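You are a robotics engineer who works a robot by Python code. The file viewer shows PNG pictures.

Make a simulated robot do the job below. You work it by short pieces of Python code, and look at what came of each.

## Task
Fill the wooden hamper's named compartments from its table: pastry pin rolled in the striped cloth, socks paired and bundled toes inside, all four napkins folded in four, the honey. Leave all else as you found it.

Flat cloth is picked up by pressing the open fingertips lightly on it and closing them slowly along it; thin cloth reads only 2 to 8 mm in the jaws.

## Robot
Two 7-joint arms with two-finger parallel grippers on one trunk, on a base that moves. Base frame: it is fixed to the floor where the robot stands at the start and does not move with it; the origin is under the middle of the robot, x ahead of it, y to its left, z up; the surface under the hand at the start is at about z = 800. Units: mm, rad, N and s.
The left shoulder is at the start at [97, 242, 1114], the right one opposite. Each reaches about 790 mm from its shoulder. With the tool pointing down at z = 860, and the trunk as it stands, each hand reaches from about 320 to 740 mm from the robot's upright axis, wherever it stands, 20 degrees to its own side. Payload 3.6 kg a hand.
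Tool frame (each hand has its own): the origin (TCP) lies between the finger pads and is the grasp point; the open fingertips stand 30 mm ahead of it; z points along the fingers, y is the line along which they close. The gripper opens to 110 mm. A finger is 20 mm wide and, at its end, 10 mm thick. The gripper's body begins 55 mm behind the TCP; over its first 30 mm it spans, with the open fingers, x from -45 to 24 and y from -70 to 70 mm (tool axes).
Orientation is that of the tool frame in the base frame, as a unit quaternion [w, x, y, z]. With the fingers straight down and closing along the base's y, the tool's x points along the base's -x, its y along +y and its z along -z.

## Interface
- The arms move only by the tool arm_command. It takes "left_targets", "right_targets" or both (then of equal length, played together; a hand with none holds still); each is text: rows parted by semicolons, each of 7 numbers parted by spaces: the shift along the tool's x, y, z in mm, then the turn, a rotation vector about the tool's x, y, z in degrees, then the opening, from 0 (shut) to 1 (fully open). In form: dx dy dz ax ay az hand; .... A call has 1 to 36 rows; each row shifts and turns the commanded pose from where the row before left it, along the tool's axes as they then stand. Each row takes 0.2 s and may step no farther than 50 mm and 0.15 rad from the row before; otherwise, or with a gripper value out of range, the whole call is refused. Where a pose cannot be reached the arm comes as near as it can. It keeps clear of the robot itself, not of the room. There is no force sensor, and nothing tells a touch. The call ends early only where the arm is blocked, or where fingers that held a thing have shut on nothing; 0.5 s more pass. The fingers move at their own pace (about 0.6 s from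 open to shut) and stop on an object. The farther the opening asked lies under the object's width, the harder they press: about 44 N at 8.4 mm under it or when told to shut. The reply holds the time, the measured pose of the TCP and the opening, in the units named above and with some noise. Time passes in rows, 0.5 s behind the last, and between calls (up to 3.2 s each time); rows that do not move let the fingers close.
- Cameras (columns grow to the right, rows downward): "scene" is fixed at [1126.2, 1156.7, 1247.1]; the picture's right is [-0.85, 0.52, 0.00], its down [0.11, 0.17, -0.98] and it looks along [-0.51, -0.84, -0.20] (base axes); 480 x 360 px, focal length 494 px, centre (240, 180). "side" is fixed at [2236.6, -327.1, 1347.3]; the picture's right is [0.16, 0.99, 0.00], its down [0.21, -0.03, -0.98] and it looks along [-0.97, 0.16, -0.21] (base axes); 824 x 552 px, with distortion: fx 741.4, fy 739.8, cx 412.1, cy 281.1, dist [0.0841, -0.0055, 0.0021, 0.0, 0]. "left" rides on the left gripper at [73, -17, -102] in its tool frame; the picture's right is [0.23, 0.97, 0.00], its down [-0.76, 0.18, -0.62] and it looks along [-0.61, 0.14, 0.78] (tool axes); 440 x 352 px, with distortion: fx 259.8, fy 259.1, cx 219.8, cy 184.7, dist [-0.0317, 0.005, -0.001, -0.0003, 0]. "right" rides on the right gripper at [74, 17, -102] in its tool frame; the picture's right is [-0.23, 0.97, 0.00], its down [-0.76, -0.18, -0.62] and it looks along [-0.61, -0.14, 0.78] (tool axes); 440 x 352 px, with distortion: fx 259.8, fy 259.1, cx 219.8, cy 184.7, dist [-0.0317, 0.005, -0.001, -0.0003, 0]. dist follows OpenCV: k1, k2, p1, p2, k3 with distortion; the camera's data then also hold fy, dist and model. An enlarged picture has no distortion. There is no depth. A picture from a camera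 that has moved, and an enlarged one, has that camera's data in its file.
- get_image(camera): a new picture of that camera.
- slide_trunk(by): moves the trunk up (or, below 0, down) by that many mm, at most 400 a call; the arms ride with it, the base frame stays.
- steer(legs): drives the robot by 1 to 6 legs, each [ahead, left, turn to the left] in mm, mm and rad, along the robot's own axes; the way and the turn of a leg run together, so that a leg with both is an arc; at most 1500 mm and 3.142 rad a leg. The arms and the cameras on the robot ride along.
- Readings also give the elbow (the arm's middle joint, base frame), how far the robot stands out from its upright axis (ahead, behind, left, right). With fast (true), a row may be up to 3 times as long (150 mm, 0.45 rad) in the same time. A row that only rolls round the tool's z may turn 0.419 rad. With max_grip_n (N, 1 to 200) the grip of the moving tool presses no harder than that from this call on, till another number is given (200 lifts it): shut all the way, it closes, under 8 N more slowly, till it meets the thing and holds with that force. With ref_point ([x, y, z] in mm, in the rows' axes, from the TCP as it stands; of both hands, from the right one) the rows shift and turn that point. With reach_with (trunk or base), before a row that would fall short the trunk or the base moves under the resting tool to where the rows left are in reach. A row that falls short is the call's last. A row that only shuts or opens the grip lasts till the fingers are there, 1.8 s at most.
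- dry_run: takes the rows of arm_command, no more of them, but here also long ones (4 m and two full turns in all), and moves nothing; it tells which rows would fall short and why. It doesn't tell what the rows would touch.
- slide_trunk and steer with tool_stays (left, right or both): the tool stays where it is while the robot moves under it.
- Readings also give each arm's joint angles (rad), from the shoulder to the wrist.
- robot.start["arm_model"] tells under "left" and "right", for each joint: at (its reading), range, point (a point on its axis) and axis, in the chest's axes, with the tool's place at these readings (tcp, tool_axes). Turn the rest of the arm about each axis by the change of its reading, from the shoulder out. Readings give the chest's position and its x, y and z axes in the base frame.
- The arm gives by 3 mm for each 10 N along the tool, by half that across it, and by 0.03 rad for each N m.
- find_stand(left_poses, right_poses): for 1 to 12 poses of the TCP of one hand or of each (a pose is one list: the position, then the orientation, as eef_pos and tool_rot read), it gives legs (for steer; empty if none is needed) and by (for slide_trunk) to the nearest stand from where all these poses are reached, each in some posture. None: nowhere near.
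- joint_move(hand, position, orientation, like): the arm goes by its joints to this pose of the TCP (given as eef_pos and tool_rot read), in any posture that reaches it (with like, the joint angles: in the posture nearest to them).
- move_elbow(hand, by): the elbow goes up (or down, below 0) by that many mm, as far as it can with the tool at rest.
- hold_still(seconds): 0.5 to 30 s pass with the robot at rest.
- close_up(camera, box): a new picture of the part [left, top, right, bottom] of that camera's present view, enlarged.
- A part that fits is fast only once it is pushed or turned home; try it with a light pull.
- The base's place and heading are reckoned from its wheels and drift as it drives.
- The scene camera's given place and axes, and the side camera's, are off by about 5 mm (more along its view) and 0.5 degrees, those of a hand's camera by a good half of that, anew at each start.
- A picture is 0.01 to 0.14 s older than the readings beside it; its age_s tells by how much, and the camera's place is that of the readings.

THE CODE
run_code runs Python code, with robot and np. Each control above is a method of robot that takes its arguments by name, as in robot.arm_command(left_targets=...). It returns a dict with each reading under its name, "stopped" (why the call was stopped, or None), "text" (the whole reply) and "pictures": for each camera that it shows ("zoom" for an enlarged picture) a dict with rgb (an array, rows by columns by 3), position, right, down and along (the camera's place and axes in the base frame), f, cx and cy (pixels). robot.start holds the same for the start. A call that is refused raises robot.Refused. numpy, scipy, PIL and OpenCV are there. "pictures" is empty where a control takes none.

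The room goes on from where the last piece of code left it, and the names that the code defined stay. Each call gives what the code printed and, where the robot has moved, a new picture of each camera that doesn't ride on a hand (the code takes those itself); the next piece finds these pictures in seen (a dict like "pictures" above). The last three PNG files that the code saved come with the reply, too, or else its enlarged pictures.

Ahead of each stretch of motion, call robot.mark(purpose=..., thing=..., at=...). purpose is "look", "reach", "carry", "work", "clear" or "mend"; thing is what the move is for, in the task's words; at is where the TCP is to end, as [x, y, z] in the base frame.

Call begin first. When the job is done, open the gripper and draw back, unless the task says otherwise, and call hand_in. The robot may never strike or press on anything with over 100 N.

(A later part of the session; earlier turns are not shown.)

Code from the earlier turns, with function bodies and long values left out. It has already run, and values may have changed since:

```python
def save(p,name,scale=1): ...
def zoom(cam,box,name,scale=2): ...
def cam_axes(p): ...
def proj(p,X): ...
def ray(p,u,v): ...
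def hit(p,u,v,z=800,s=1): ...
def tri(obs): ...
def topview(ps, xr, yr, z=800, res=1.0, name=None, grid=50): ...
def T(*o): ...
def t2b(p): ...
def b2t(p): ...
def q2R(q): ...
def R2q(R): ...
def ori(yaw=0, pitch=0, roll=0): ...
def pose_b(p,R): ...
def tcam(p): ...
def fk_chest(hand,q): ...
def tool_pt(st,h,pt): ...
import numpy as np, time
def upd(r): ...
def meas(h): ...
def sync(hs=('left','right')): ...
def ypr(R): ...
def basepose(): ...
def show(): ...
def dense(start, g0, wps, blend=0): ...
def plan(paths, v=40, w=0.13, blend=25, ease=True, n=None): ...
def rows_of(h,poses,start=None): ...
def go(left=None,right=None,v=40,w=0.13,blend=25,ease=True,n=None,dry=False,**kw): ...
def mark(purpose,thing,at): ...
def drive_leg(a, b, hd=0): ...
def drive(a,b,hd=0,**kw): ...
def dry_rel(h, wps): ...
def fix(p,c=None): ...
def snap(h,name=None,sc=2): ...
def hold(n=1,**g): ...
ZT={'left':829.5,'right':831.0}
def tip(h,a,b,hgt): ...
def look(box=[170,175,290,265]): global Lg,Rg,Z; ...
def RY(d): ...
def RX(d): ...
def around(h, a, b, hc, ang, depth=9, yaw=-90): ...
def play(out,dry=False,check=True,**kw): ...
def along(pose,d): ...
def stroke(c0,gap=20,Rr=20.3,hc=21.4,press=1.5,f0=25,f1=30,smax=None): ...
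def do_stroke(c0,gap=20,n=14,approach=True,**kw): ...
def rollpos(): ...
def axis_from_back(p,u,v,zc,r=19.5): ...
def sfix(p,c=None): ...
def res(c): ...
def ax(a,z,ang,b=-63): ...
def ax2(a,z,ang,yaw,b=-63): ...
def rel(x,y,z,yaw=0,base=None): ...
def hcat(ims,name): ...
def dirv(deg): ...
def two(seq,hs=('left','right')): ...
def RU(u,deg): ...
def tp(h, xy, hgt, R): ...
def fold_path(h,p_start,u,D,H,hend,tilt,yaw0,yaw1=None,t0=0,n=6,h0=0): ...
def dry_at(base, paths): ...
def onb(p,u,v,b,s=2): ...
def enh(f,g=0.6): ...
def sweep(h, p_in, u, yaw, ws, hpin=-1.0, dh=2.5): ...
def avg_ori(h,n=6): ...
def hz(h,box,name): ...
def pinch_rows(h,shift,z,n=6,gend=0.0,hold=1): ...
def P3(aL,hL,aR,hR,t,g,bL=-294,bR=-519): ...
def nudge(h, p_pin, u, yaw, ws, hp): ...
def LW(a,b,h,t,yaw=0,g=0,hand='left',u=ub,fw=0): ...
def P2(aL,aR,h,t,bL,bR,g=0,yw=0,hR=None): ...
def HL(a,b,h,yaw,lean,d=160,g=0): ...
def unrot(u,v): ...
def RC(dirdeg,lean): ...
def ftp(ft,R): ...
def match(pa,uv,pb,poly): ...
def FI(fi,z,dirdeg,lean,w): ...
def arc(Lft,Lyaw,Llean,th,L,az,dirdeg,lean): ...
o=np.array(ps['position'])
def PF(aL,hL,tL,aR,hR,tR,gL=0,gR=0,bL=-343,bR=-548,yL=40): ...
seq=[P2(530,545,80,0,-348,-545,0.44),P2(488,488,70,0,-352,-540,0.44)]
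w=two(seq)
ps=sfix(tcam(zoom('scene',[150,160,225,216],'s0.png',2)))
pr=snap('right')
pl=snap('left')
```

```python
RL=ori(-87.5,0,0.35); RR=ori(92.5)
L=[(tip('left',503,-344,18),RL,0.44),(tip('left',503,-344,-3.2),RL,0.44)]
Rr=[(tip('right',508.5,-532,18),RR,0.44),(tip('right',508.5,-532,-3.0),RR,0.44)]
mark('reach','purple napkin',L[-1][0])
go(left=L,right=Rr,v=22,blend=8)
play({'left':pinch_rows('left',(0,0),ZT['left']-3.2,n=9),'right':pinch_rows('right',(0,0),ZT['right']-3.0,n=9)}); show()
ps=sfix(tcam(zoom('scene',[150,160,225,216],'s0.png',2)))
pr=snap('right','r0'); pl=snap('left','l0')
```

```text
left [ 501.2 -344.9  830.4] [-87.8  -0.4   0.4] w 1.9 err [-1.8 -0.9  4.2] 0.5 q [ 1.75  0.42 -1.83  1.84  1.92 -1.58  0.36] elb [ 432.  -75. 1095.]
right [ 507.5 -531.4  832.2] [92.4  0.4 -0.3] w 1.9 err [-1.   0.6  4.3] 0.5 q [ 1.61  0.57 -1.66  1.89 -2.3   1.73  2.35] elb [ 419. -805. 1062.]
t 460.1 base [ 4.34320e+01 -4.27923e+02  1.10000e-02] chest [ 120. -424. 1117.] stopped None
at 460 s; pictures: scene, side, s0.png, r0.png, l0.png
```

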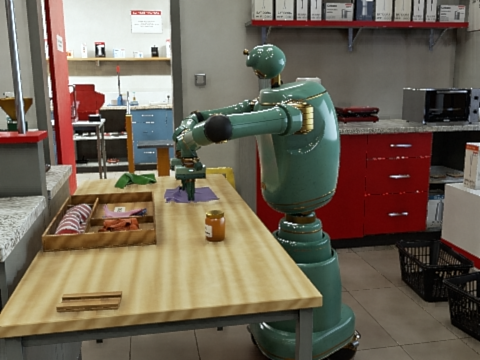

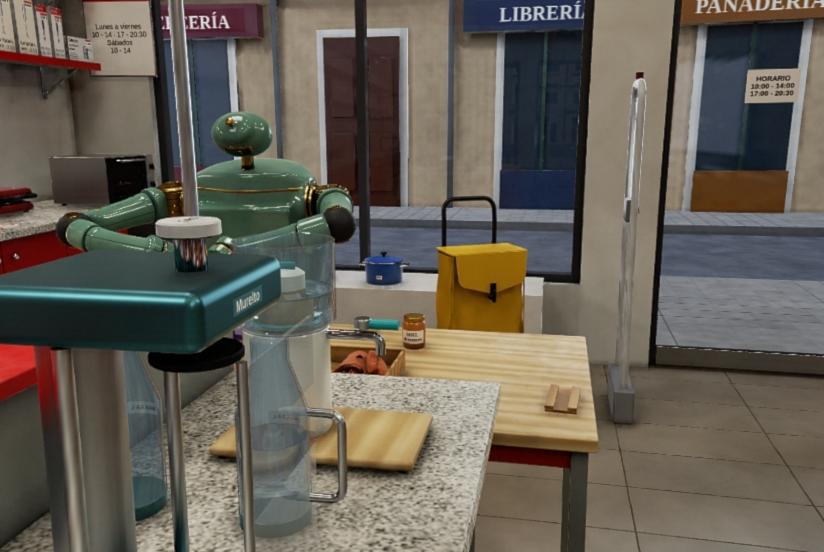

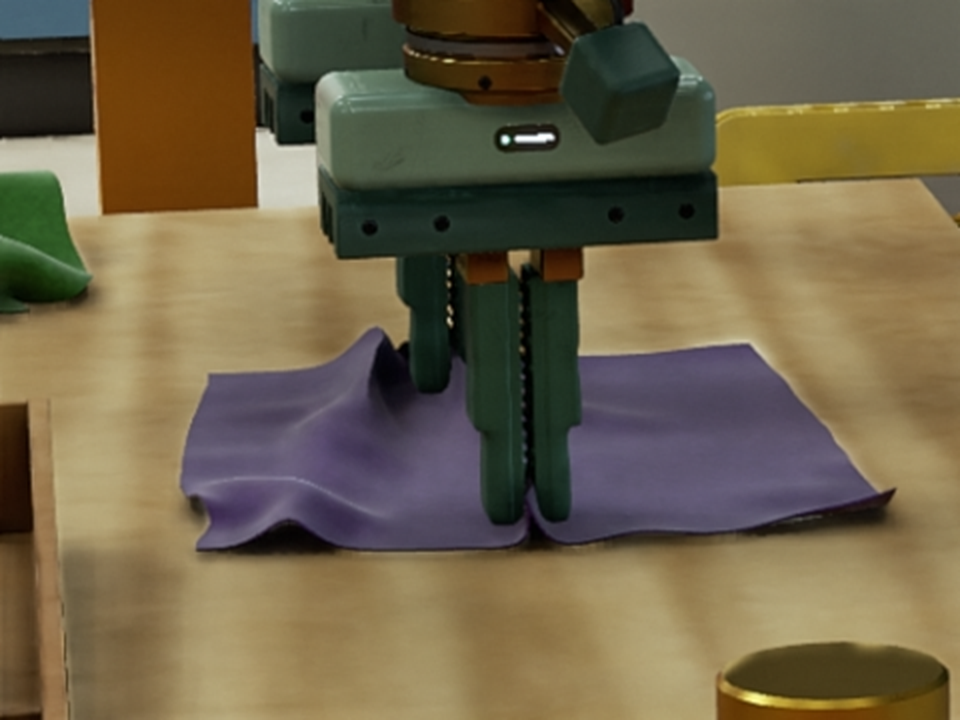

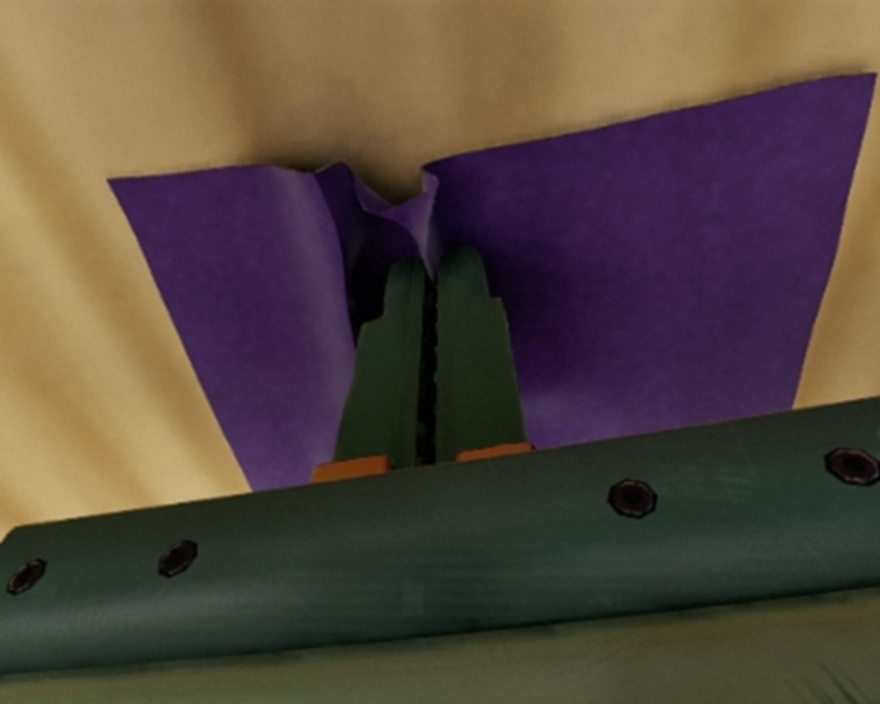

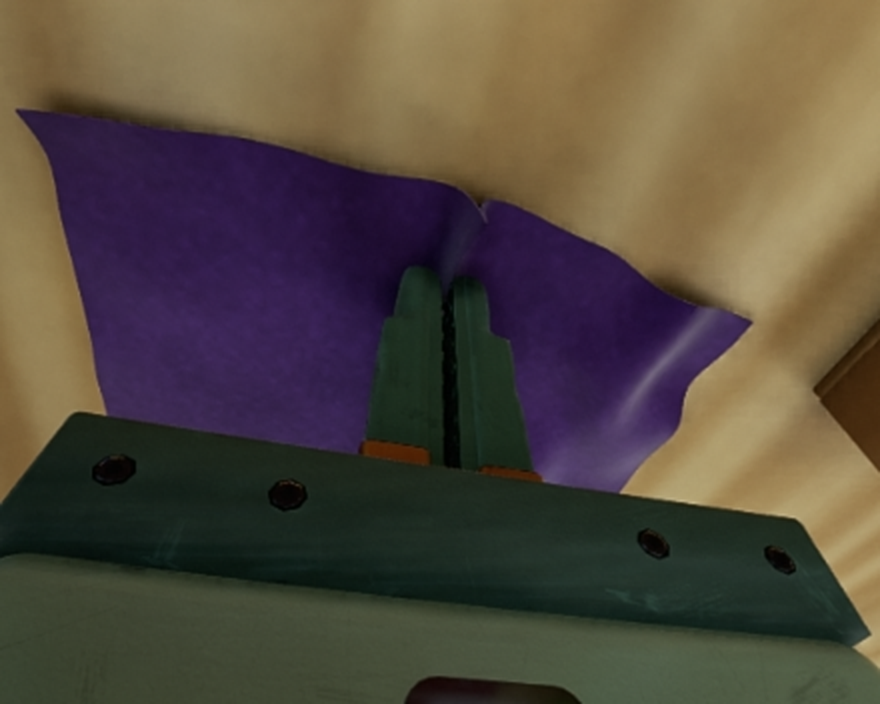

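```python
seq=[P2(500,505,60,0,-343,-534,yw=2),P2(460,462,118,0,-341,-536,yw=1),P2(400,400,128,0,-340,-536)]
w=two(seq)
mark('work','purple napkin',w['right'][-1][0])
go(left=w['left'],right=w['right'],v=24,blend=20); show()
ps=sfix(tcam(zoom('scene',[175,150,250,206],'s0.png',2)))
pr=snap('right','r0'); pl=snap('left','l0')
```

```text
left [ 399.2 -343.1  958.6] [-90.2   0.8  -0.1] w 1.9 err [-0.8 -3.1  1.1] 0.8 q [ 2.1   0.49 -1.74  2.26  2.26 -1.64  0.63] elb [ 411.  -55. 1198.]
right [ 399.5 -533.6  960. ] [90.3  1.1 -0.2] w 1.9 err [-0.5  2.4  1. ] 1.2 q [ 1.81  0.64 -1.44  2.34 -2.14  2.01  2.62] elb [ 412. -825. 1122.]
t 462.6 base [ 4.34320e+01 -4.27923e+02  1.10000e-02] chest [ 121. -424. 1117.] stopped None
at 463 s; pictures: scene, side, s0.png, r0.png, l0.png
```

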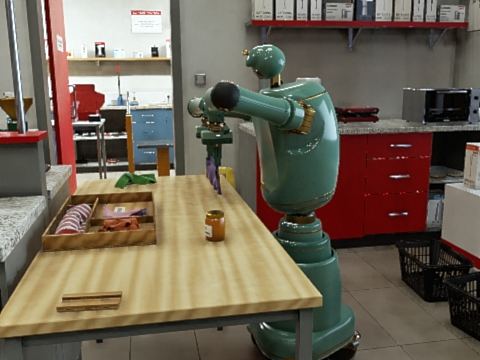

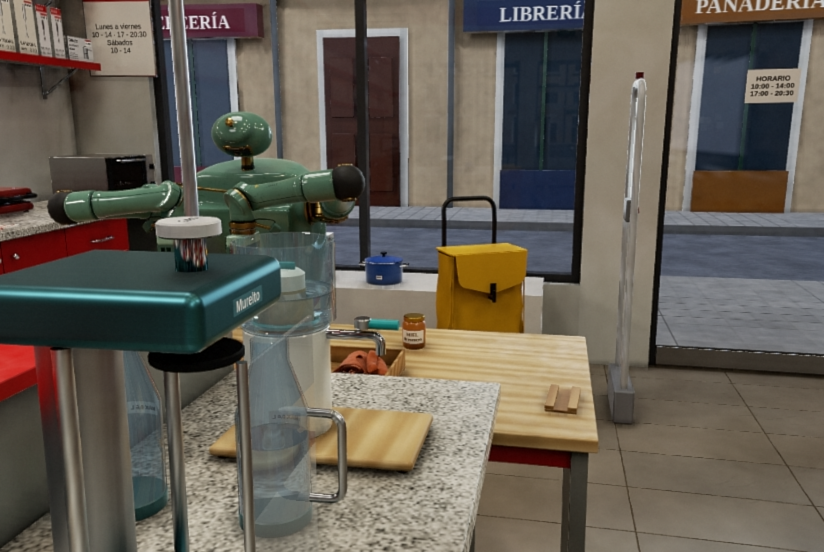

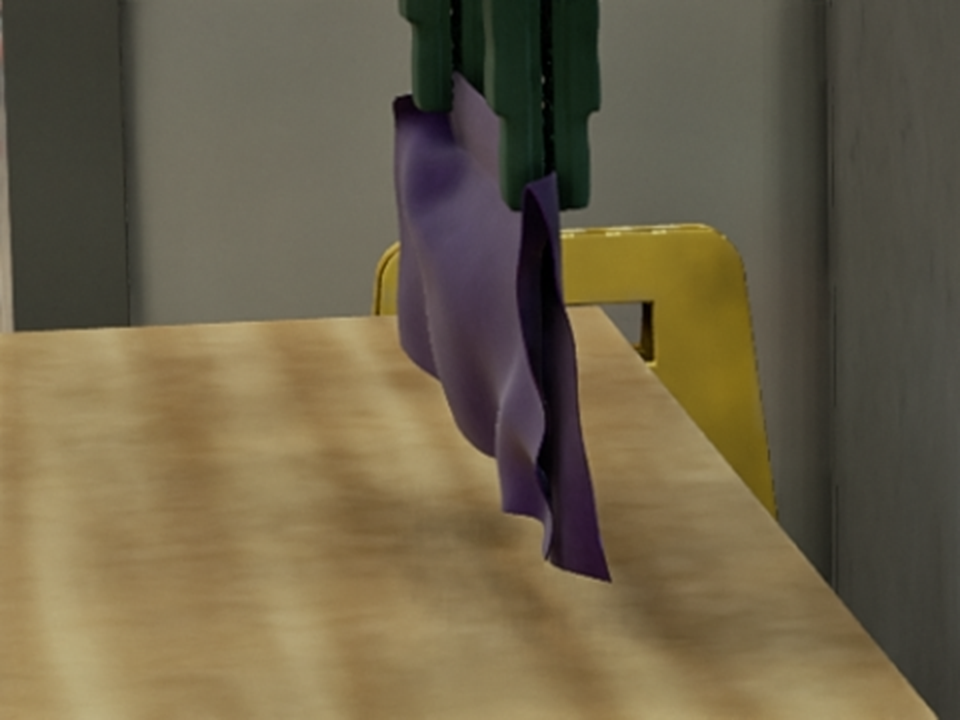

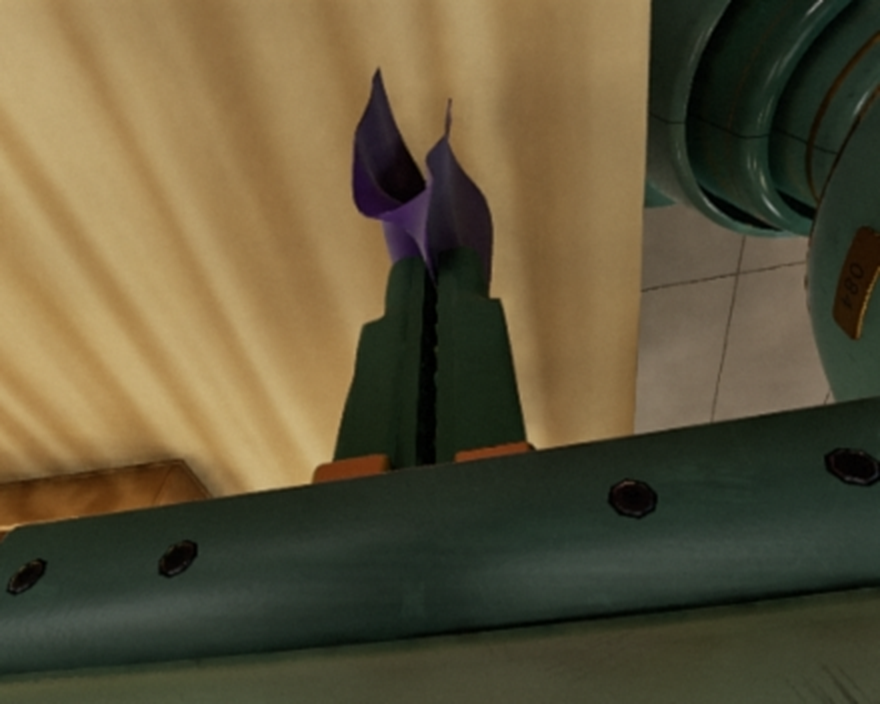

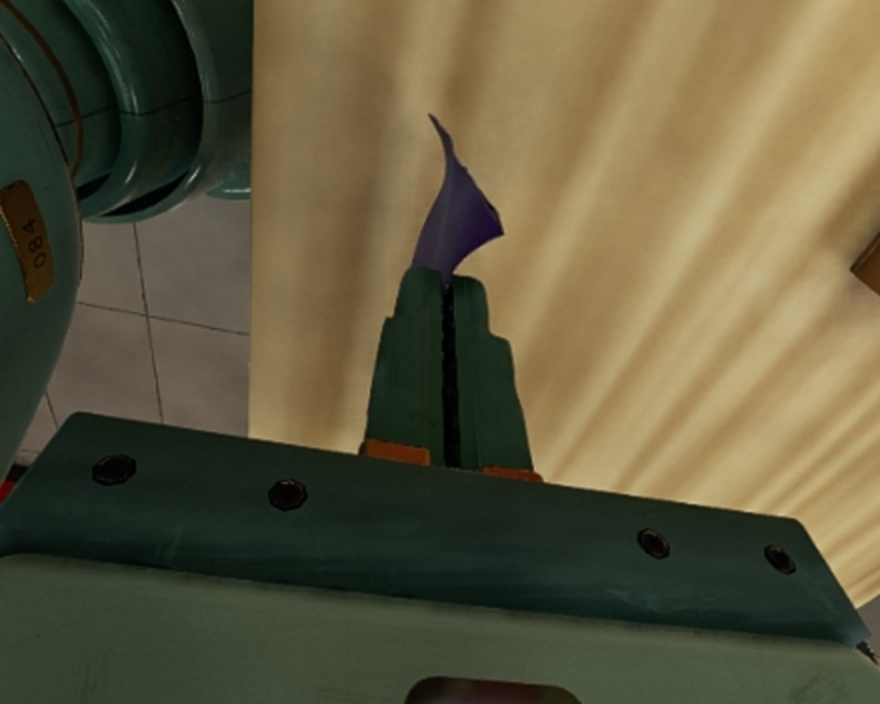

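```python
seq=[P2(388,388,112,0,-342,-533),P2(432,432,86,8,-342,-533),P2(500,500,46,18,-342,-533),P2(550,550,9,26,-342,-533)]
w=two(seq)
mark('work','purple napkin',w['right'][-1][0])
go(left=w['left'],right=w['right'],v=22,blend=12)
ps=sfix(tcam(zoom('scene',[155,165,225,218],'s0.png',2)))
pr=snap('right','r0'); pl=snap('left','l0'); show()
```

```text
left [ 561.5 -342.9  836.3] [-90.    0.  -26.1] w 1.9 err [-1.6 -0.9  0.8] 0.1 q [ 1.7   0.2  -1.8   1.09  2.6  -1.97 -0.08] elb [ 446. -145. 1079.]
right [ 562.  -532.1  838.4] [90.   0.6 25.7] w 1.9 err [-1.2  0.9  1.4] 0.7 q [ 1.66  0.33 -1.7   1.2  -1.95  2.02  1.77] elb [ 444. -736. 1070.]
t 466.2 base [ 4.34320e+01 -4.27923e+02  1.10000e-02] chest [ 121. -424. 1117.] stopped None
at 466 s; pictures: scene, side, s0.png, r0.png, l0.png
```

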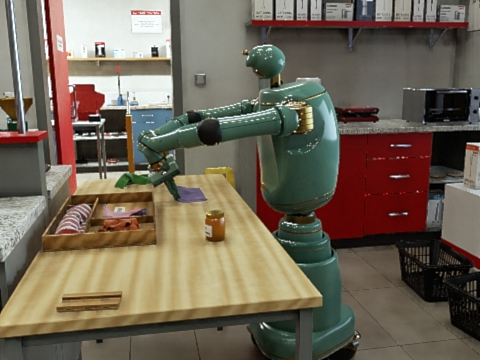

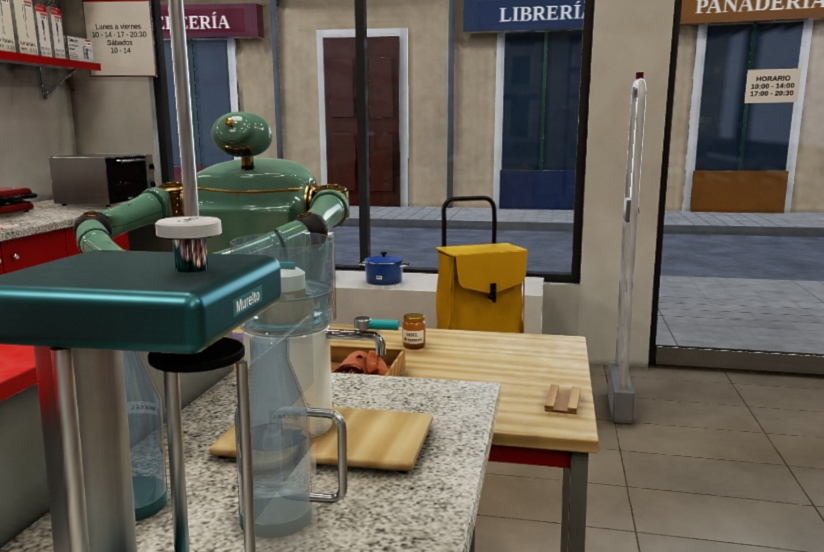

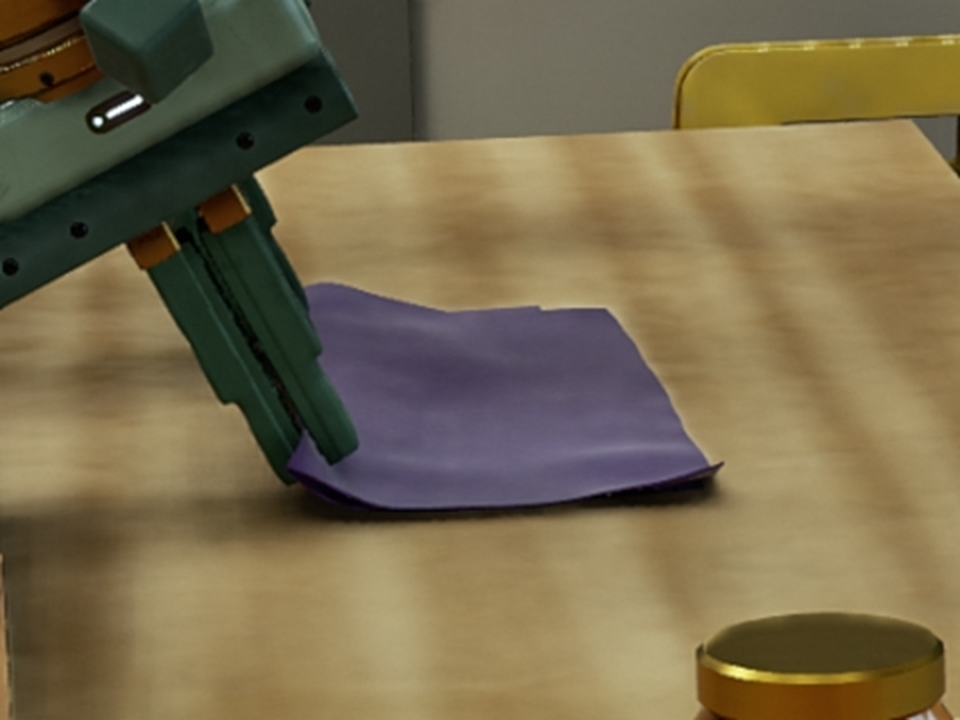

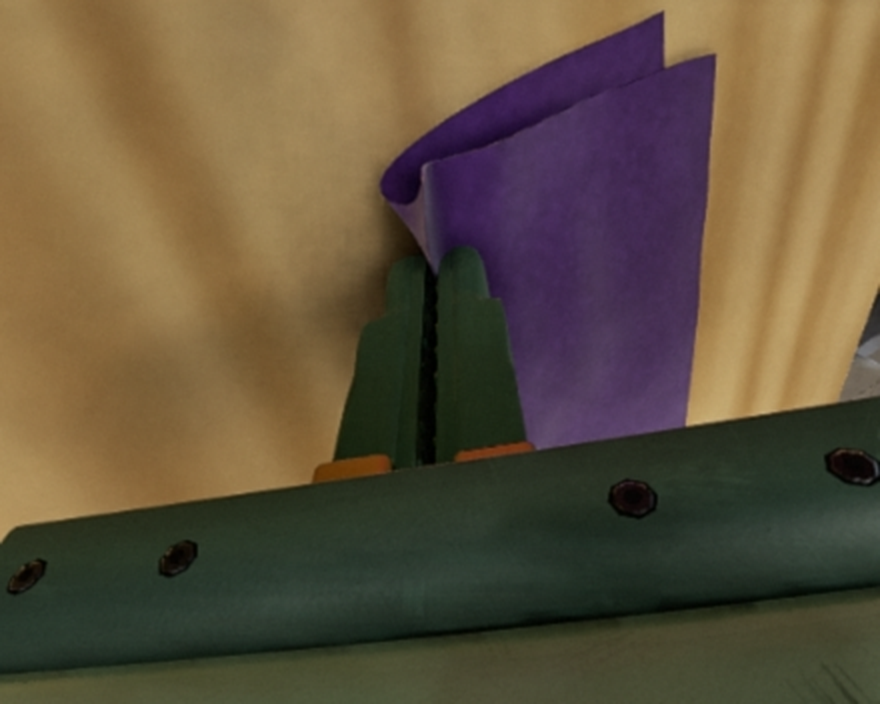

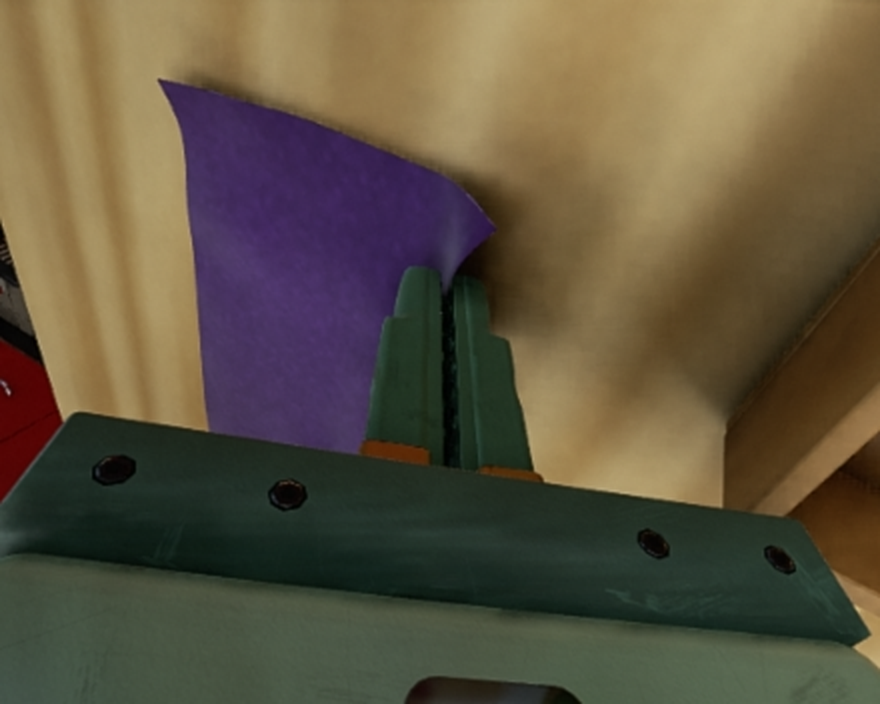

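```python
seq=[P2(553,553,13,26,-342,-533,0.12),P2(560,560,22,26,-342,-533,0.25),P2(560,560,45,24,-342,-533,0.32)]
w=two(seq)
mark('clear','purple napkin',w['right'][-1][0])
go(left=w['left'],right=w['right'],v=12,blend=6)
L=[tp('left',(535,-375),80,RY(10)*ori(-50))+(0.45,),(tip('left',500,-438,85),ori(0,0,0.45),0.55)]
Rr=[tp('right',(555,-590),95,RY(10)*ori(90))+(0.4,),(tip('right',560,-670,130),ori(90),0.42)]
mark('reach','purple napkin',tip('left',500,-438,-3))
go(left=L,right=Rr,v=35,w=0.14); show()
ps=sfix(tcam(zoom('scene',[155,165,225,218],'s0.png',2)))
pr=snap('right','r0'); pl=snap('left')
hcat([topview([pl],(380,620),(-600,-280),803,0.5),topview([ps],(380,620),(-600,-280),803,0.5)],'t0.png')
```

```text
left [ 498.5 -438.6  913.7] [-0.2 -0.2  0.9] w 60.5 err [-1.5 -0.6 -0.8] 0.5 q [ 2.24  0.03 -2.1   1.68  2.38 -1.26  1.74] elb [ 426. -194. 1234.]
right [ 558.7 -670.8  960.4] [89.9  0.1 -0.1] w 45.1 err [-1.3 -0.8 -0.6] 0.1 q [ 1.92  0.88 -1.62  1.81 -2.11  1.95  1.88] elb [ 364. -886. 1140.]
t 471.0 base [ 4.34320e+01 -4.27923e+02  1.10000e-02] chest [ 121. -424. 1117.] stopped None
at 471 s; pictures: scene, side, s0.png, r0.png, t0.png
```

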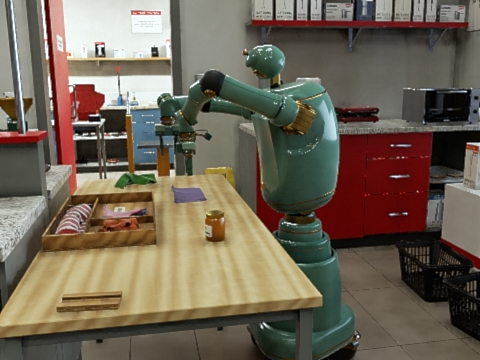

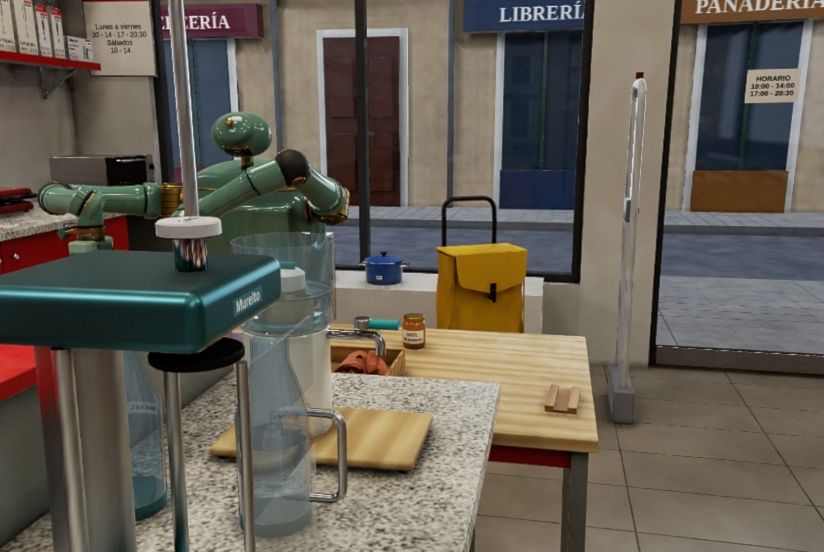

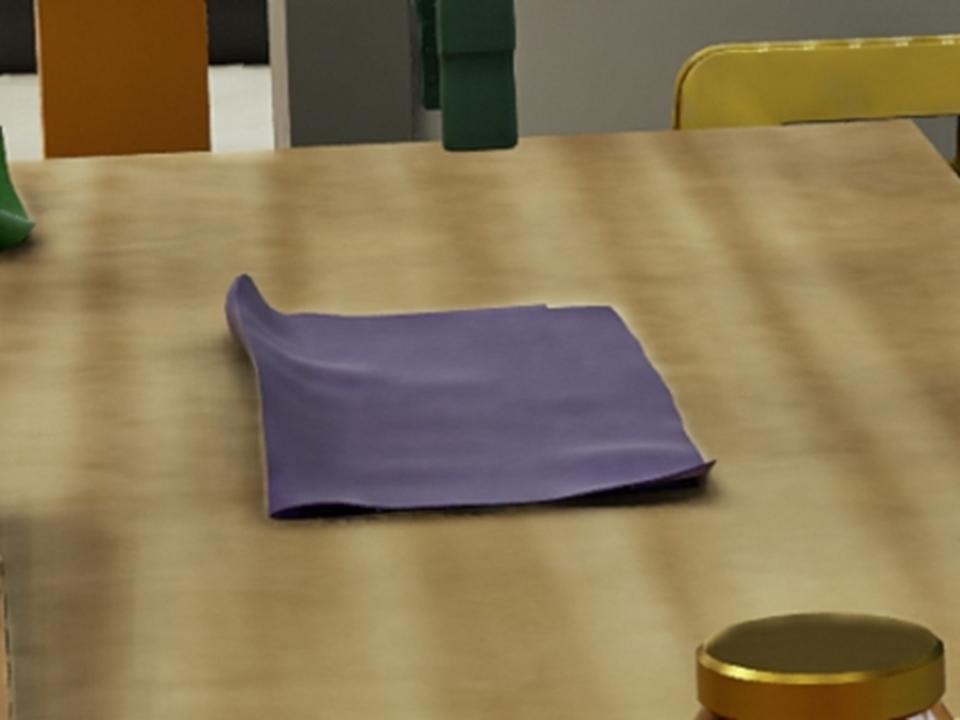

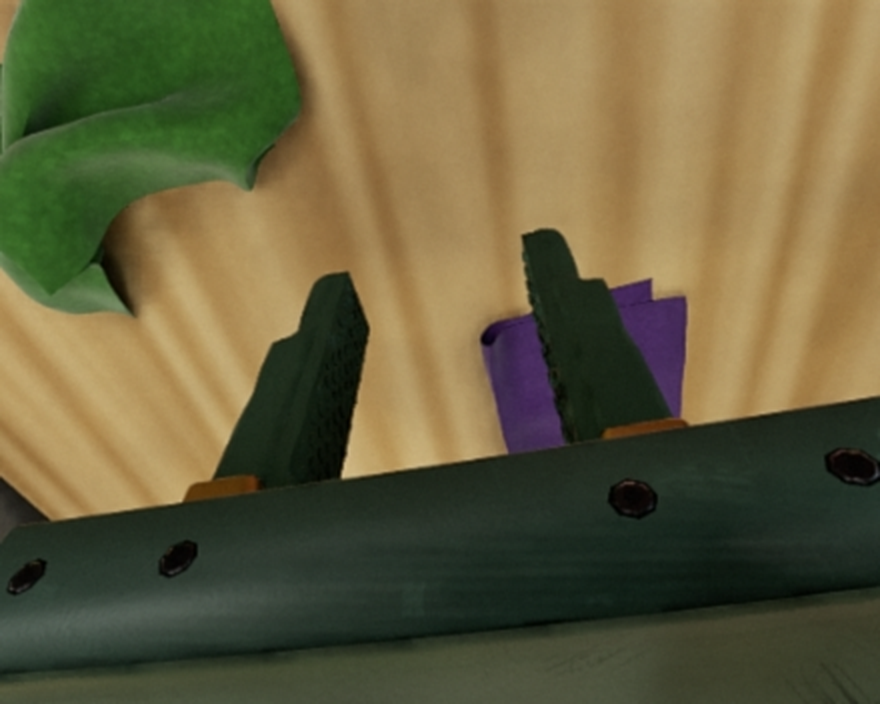

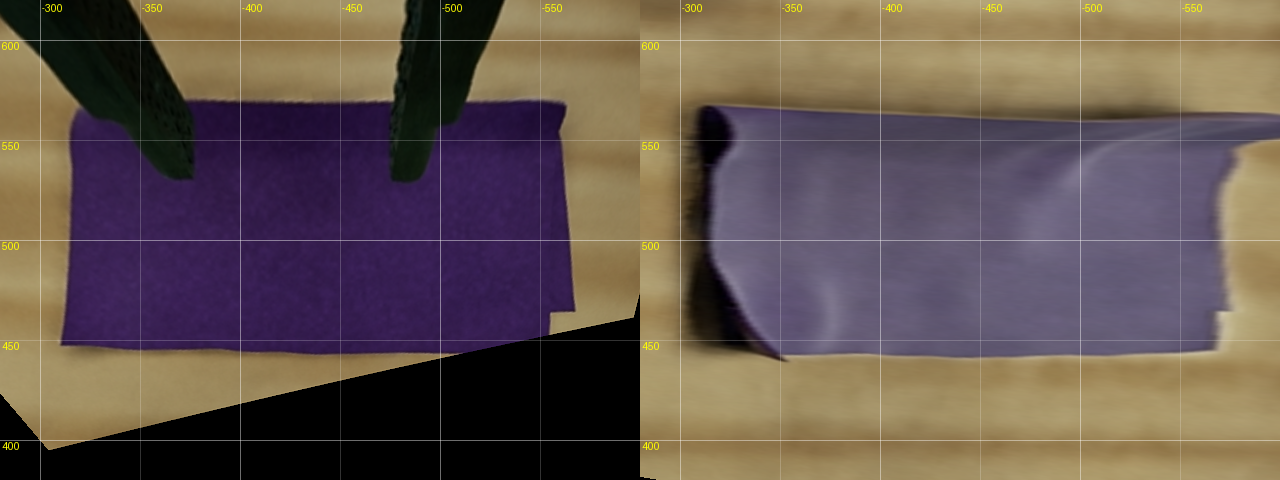

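```python
RL=ori(0.5,0,0.45)
mark('reach','purple napkin',tip('left',508,-438.5,-3.6))
go(left=[(tip('left',508,-438.5,18),RL,0.55),(tip('left',508,-438.5,-3.6),RL,0.55)],v=24,blend=8)
play({'left':pinch_rows('left',(0,0),ZT['left']-3.6,n=11)}); show()
ps=sfix(tcam(zoom('scene',[155,165,225,218],'s0.png',2)))
pr=snap('right','r0'); pl=snap('left','l0')
```

```text
left [ 506.5 -440.5  831.3] [0.3 0.2 0.6] w 8.4 err [-1.5 -2.   5.5] 0.4 q [ 2.07 -0.03 -2.21  1.6   2.2  -1.12  1.72] elb [ 441. -211. 1183.]
right [ 558.  -670.9  960.8] [89.9  0.1 -0.1] w 45.1 err [-2.  -0.9 -0.2] 0.1 q [ 1.92  0.88 -1.62  1.81 -2.11  1.95  1.88] elb [ 364. -886. 1140.]
t 475.5 base [ 4.34320e+01 -4.27923e+02  1.10000e-02] chest [ 120. -424. 1117.] stopped None
at 476 s; pictures: scene, side, s0.png, r0.png, l0.png
```

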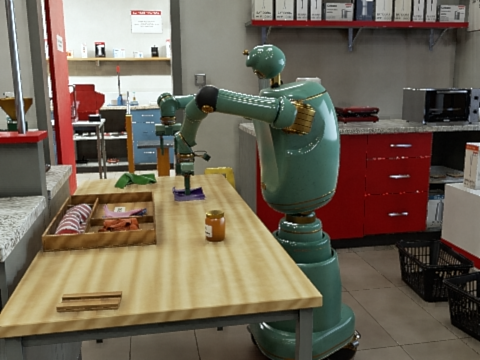

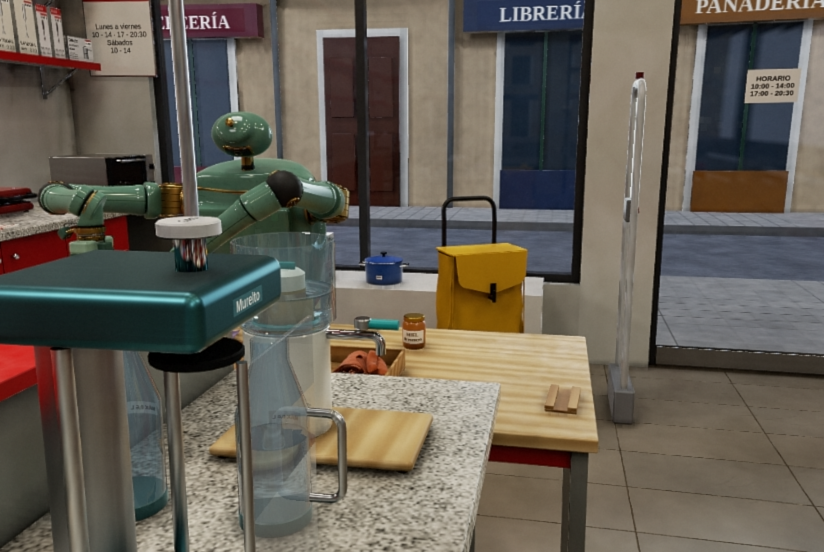

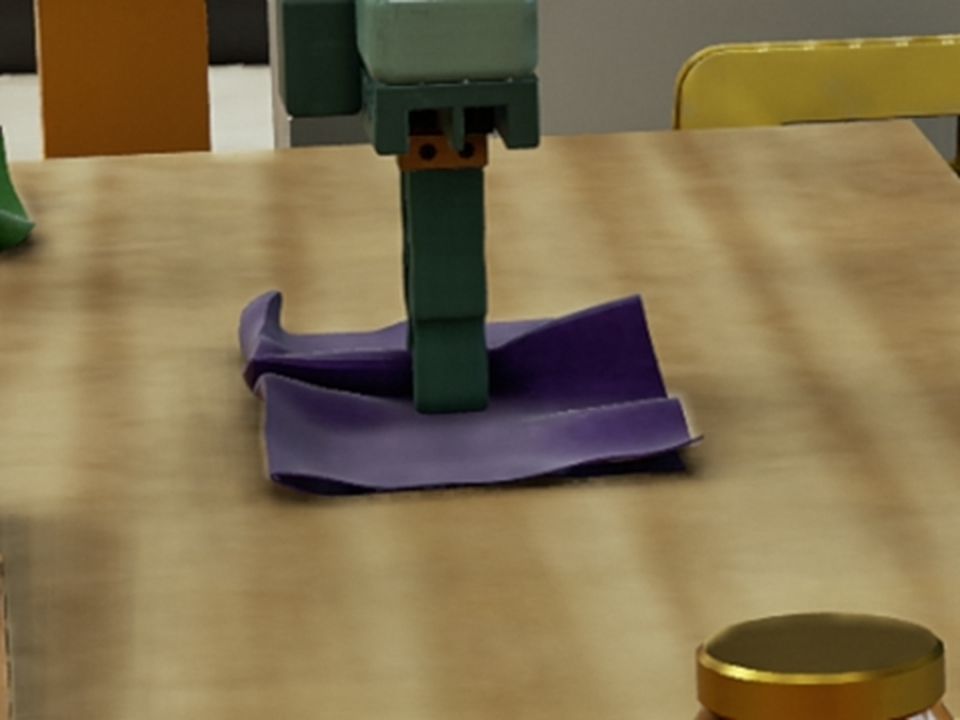

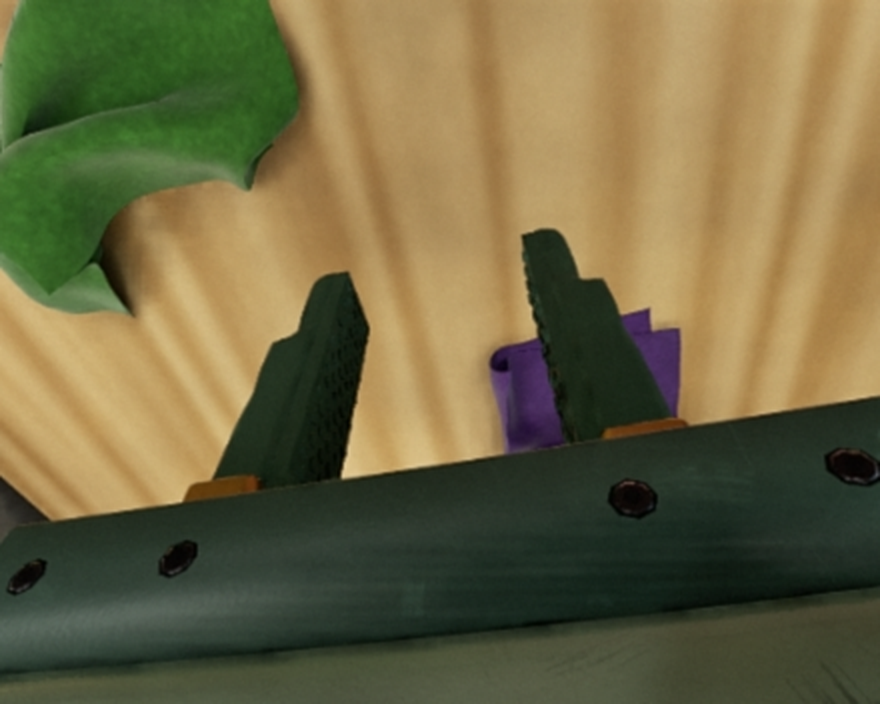

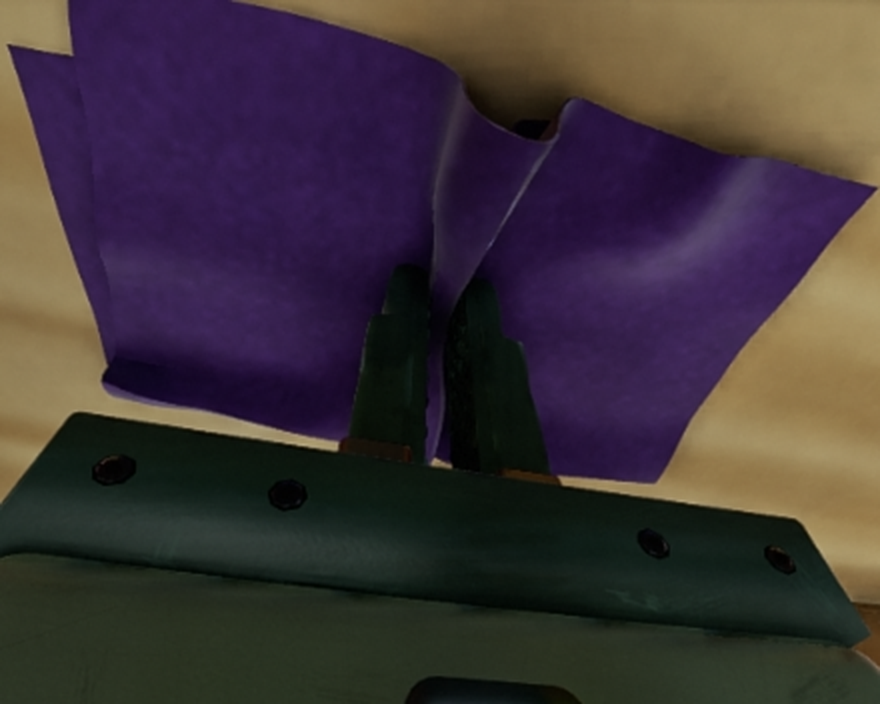

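```python
z=hz('left',[180,30,320,200],'z1.png'); enh('z1.png',0.5)
ps=sfix(tcam(zoom('scene',[168,180,210,206],'s0.png',2))); show()
```

```text
left [ 506.5 -440.5  831.3] [0.3 0.2 0.6] w 8.4 err [-1.5 -2.   5.5] 0.4 q [ 2.07 -0.03 -2.21  1.6   2.2  -1.12  1.72] elb [ 441. -211. 1183.]
right [ 558.  -670.9  960.8] [89.9  0.1 -0.1] w 45.1 err [-2.  -0.9 -0.2] 0.1 q [ 1.92  0.88 -1.62  1.81 -2.11  1.95  1.88] elb [ 364. -886. 1140.]
t 475.5 base [ 4.34320e+01 -4.27923e+02  1.10000e-02] chest [ 120. -424. 1117.] stopped None
at 476 s; pictures: z1.png, s0.png
```

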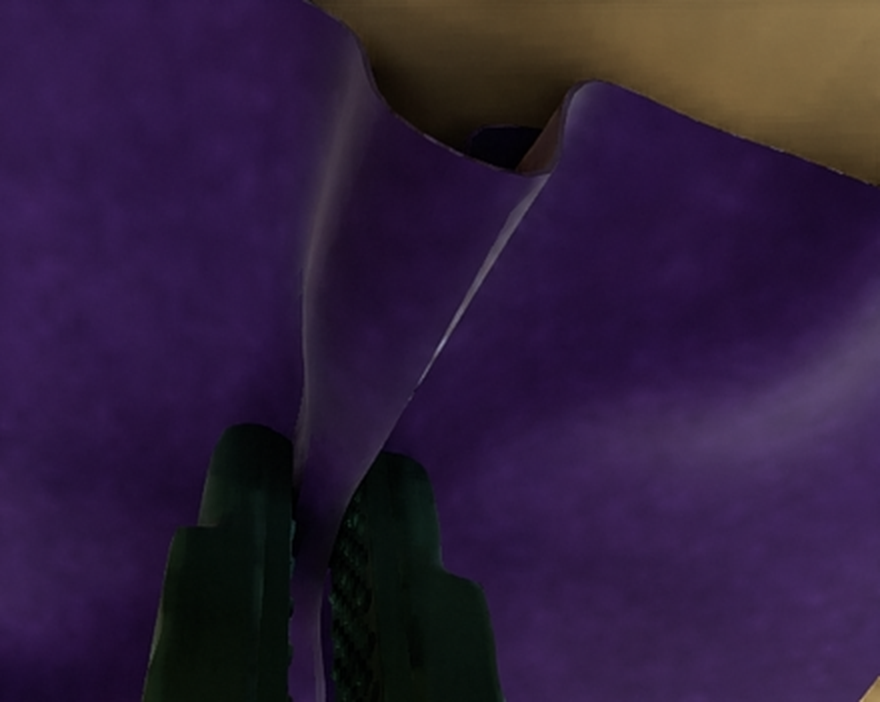

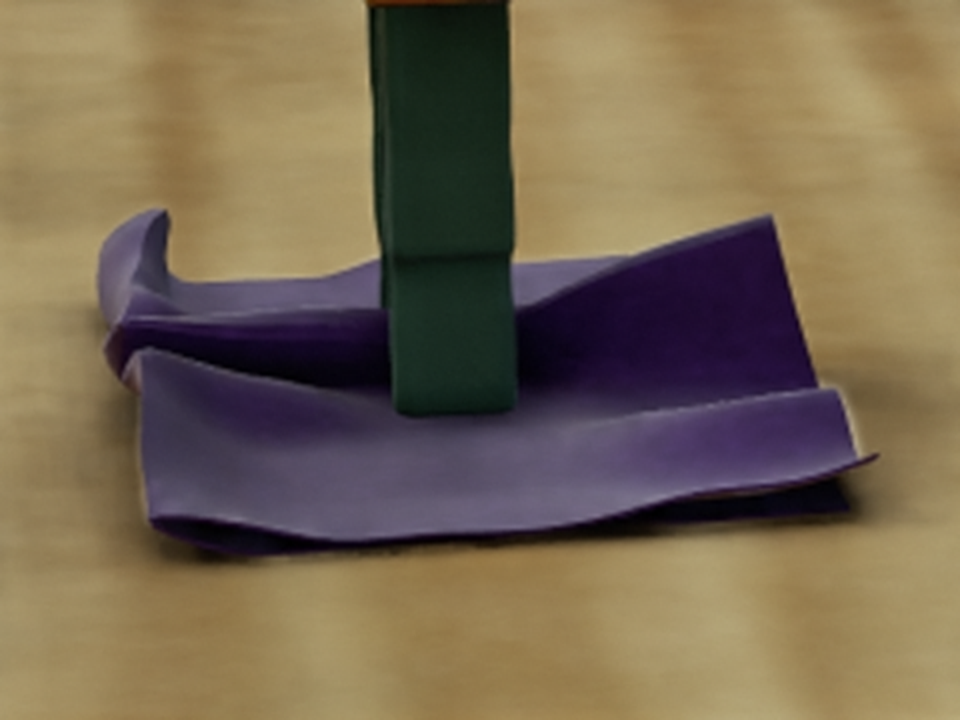

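```python
mark('mend','purple napkin',tip('left',508,-438.5,-3.6))
rows=[(tip('left',508,-438.5,0.5),RL,0.14),(tip('left',509,-438.5,4),RL,0.26),(tip('left',510,-438.5,4.5),RL,0.36),(tip('left',510,-438.5,0),RL,0.36),(tip('left',510,-438.5,-3.4),RL,0.36),(tip('left',510,-438.5,-3.6),RL,0.36)]
play({'left':[(np.array(p),R,g) for p,R,g in rows]})
play({'left':pinch_rows('left',(0,0),ZT['left']-3.6,n=8)}); show()
z=hz('left',[100,0,440,250],'z1.png'); enh('z1.png',0.6)
ps=sfix(tcam(zoom('scene',[168,180,210,206],'s0.png',2)))
```

```text
left [ 507.8 -439.6  831.7] [0.3 0.2 0.3] w 8.6 err [-2.2 -1.1  5.7] 0.3 q [ 2.07 -0.02 -2.21  1.6   2.19 -1.12  1.72] elb [ 441. -209. 1182.]
right [ 558.1 -671.   961.3] [89.9  0.1 -0.1] w 45.1 err [-1.9 -1.   0.3] 0.1 q [ 1.92  0.88 -1.62  1.81 -2.11  1.95  1.87] elb [ 364. -886. 1140.]
t 479.2 base [ 4.34320e+01 -4.27923e+02  1.10000e-02] chest [ 120. -424. 1117.] stopped None
at 479 s; pictures: scene, side, z1.png, s0.png
```

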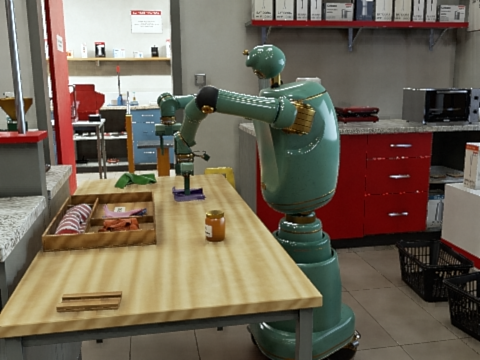

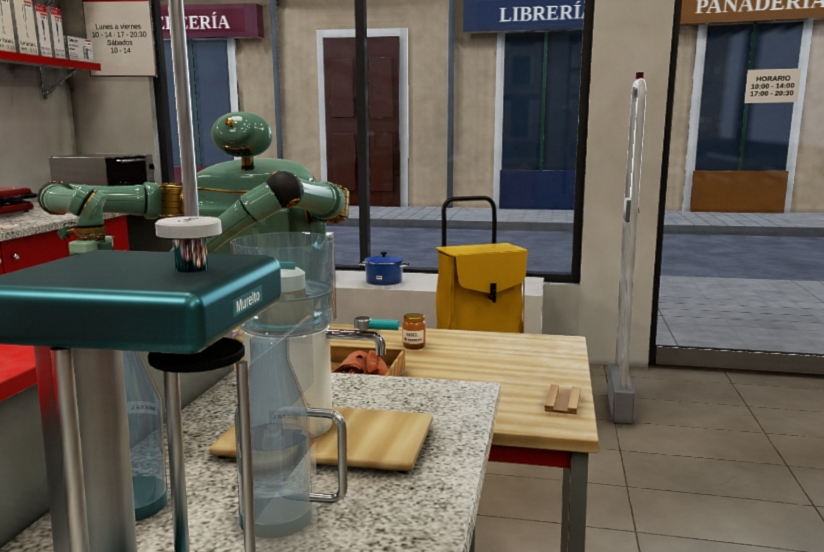

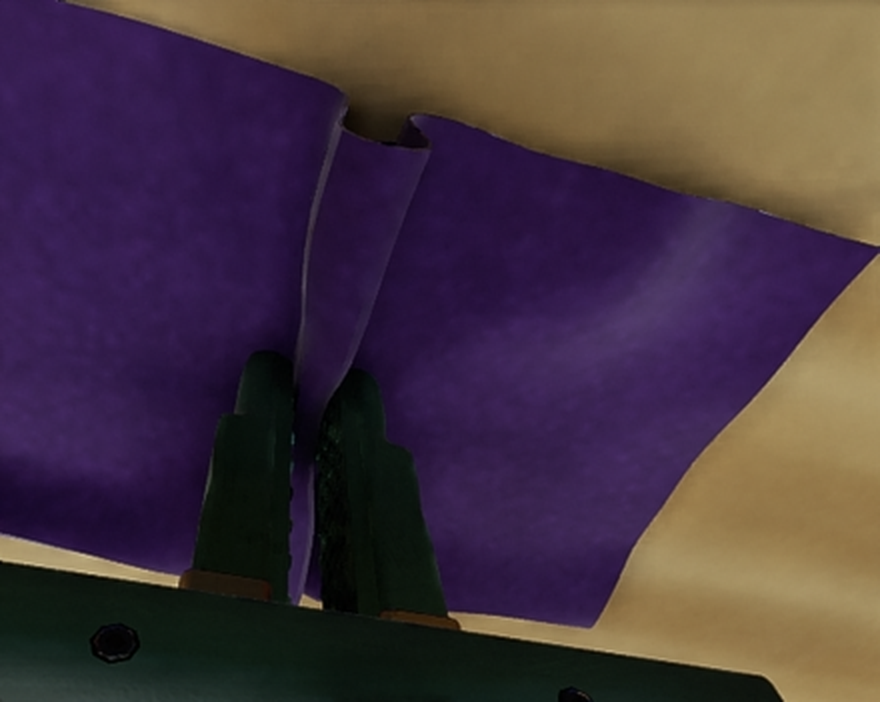

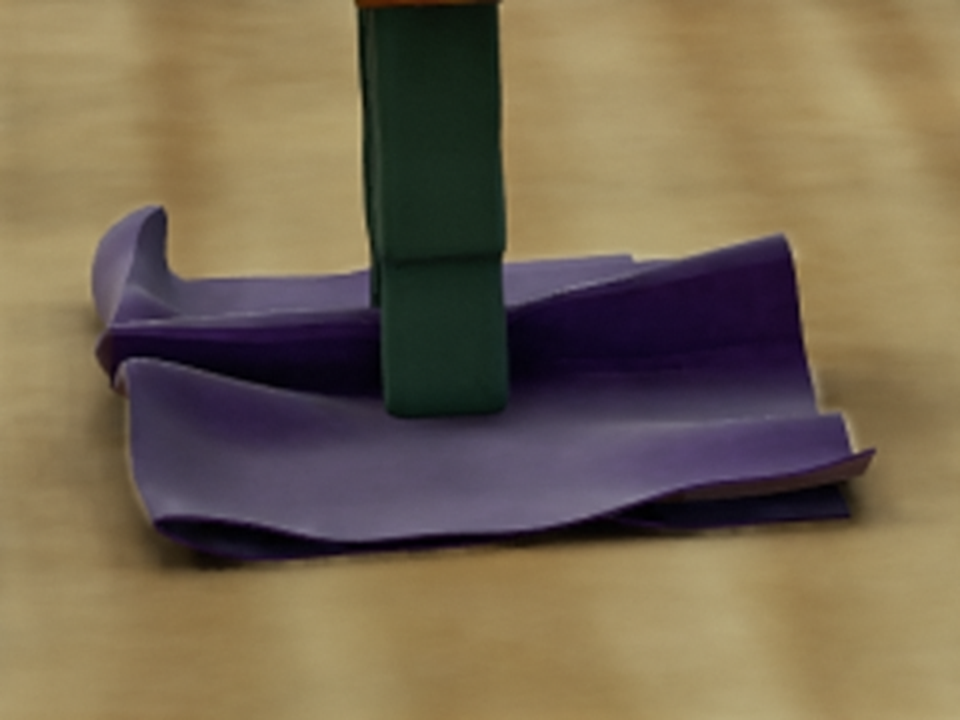

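```python
mark('mend','purple napkin',tip('left',512,-445,-3.6))
rows=[(tip('left',510,-438.5,2),RL,0.13),(tip('left',510,-440,7),RL,0.28),(tip('left',511,-443,8),RL,0.44),(tip('left',512,-445,7),RL,0.54),(tip('left',512,-445,1),RL,0.54),(tip('left',512,-445,-3.4),RL,0.54),(tip('left',512,-445,-3.6),RL,0.54)]
play({'left':[(np.array(p),R,g) for p,R,g in rows]})
z=hz('left',[0,0,440,250],'z0.png'); enh('z0.png',0.6); show()
```

```text
left [ 510.1 -445.7  831.3] [0.3 0.  0.5] w 59.7 err [-1.9 -0.7  5.4] 0.2 q [ 2.06 -0.04 -2.2   1.56  2.21 -1.14  1.71] elb [ 442. -214. 1179.]
right [ 557.9 -670.9  961.5] [89.9  0.1 -0.1] w 45.1 err [-2.1 -0.9  0.5] 0.1 q [ 1.92  0.88 -1.62  1.81 -2.11  1.95  1.87] elb [ 364. -886. 1141.]
t 480.7 base [ 4.33980e+01 -4.27829e+02  1.10000e-02] chest [ 120. -424. 1117.] stopped None
at 481 s; pictures: scene, side, z0.png
```

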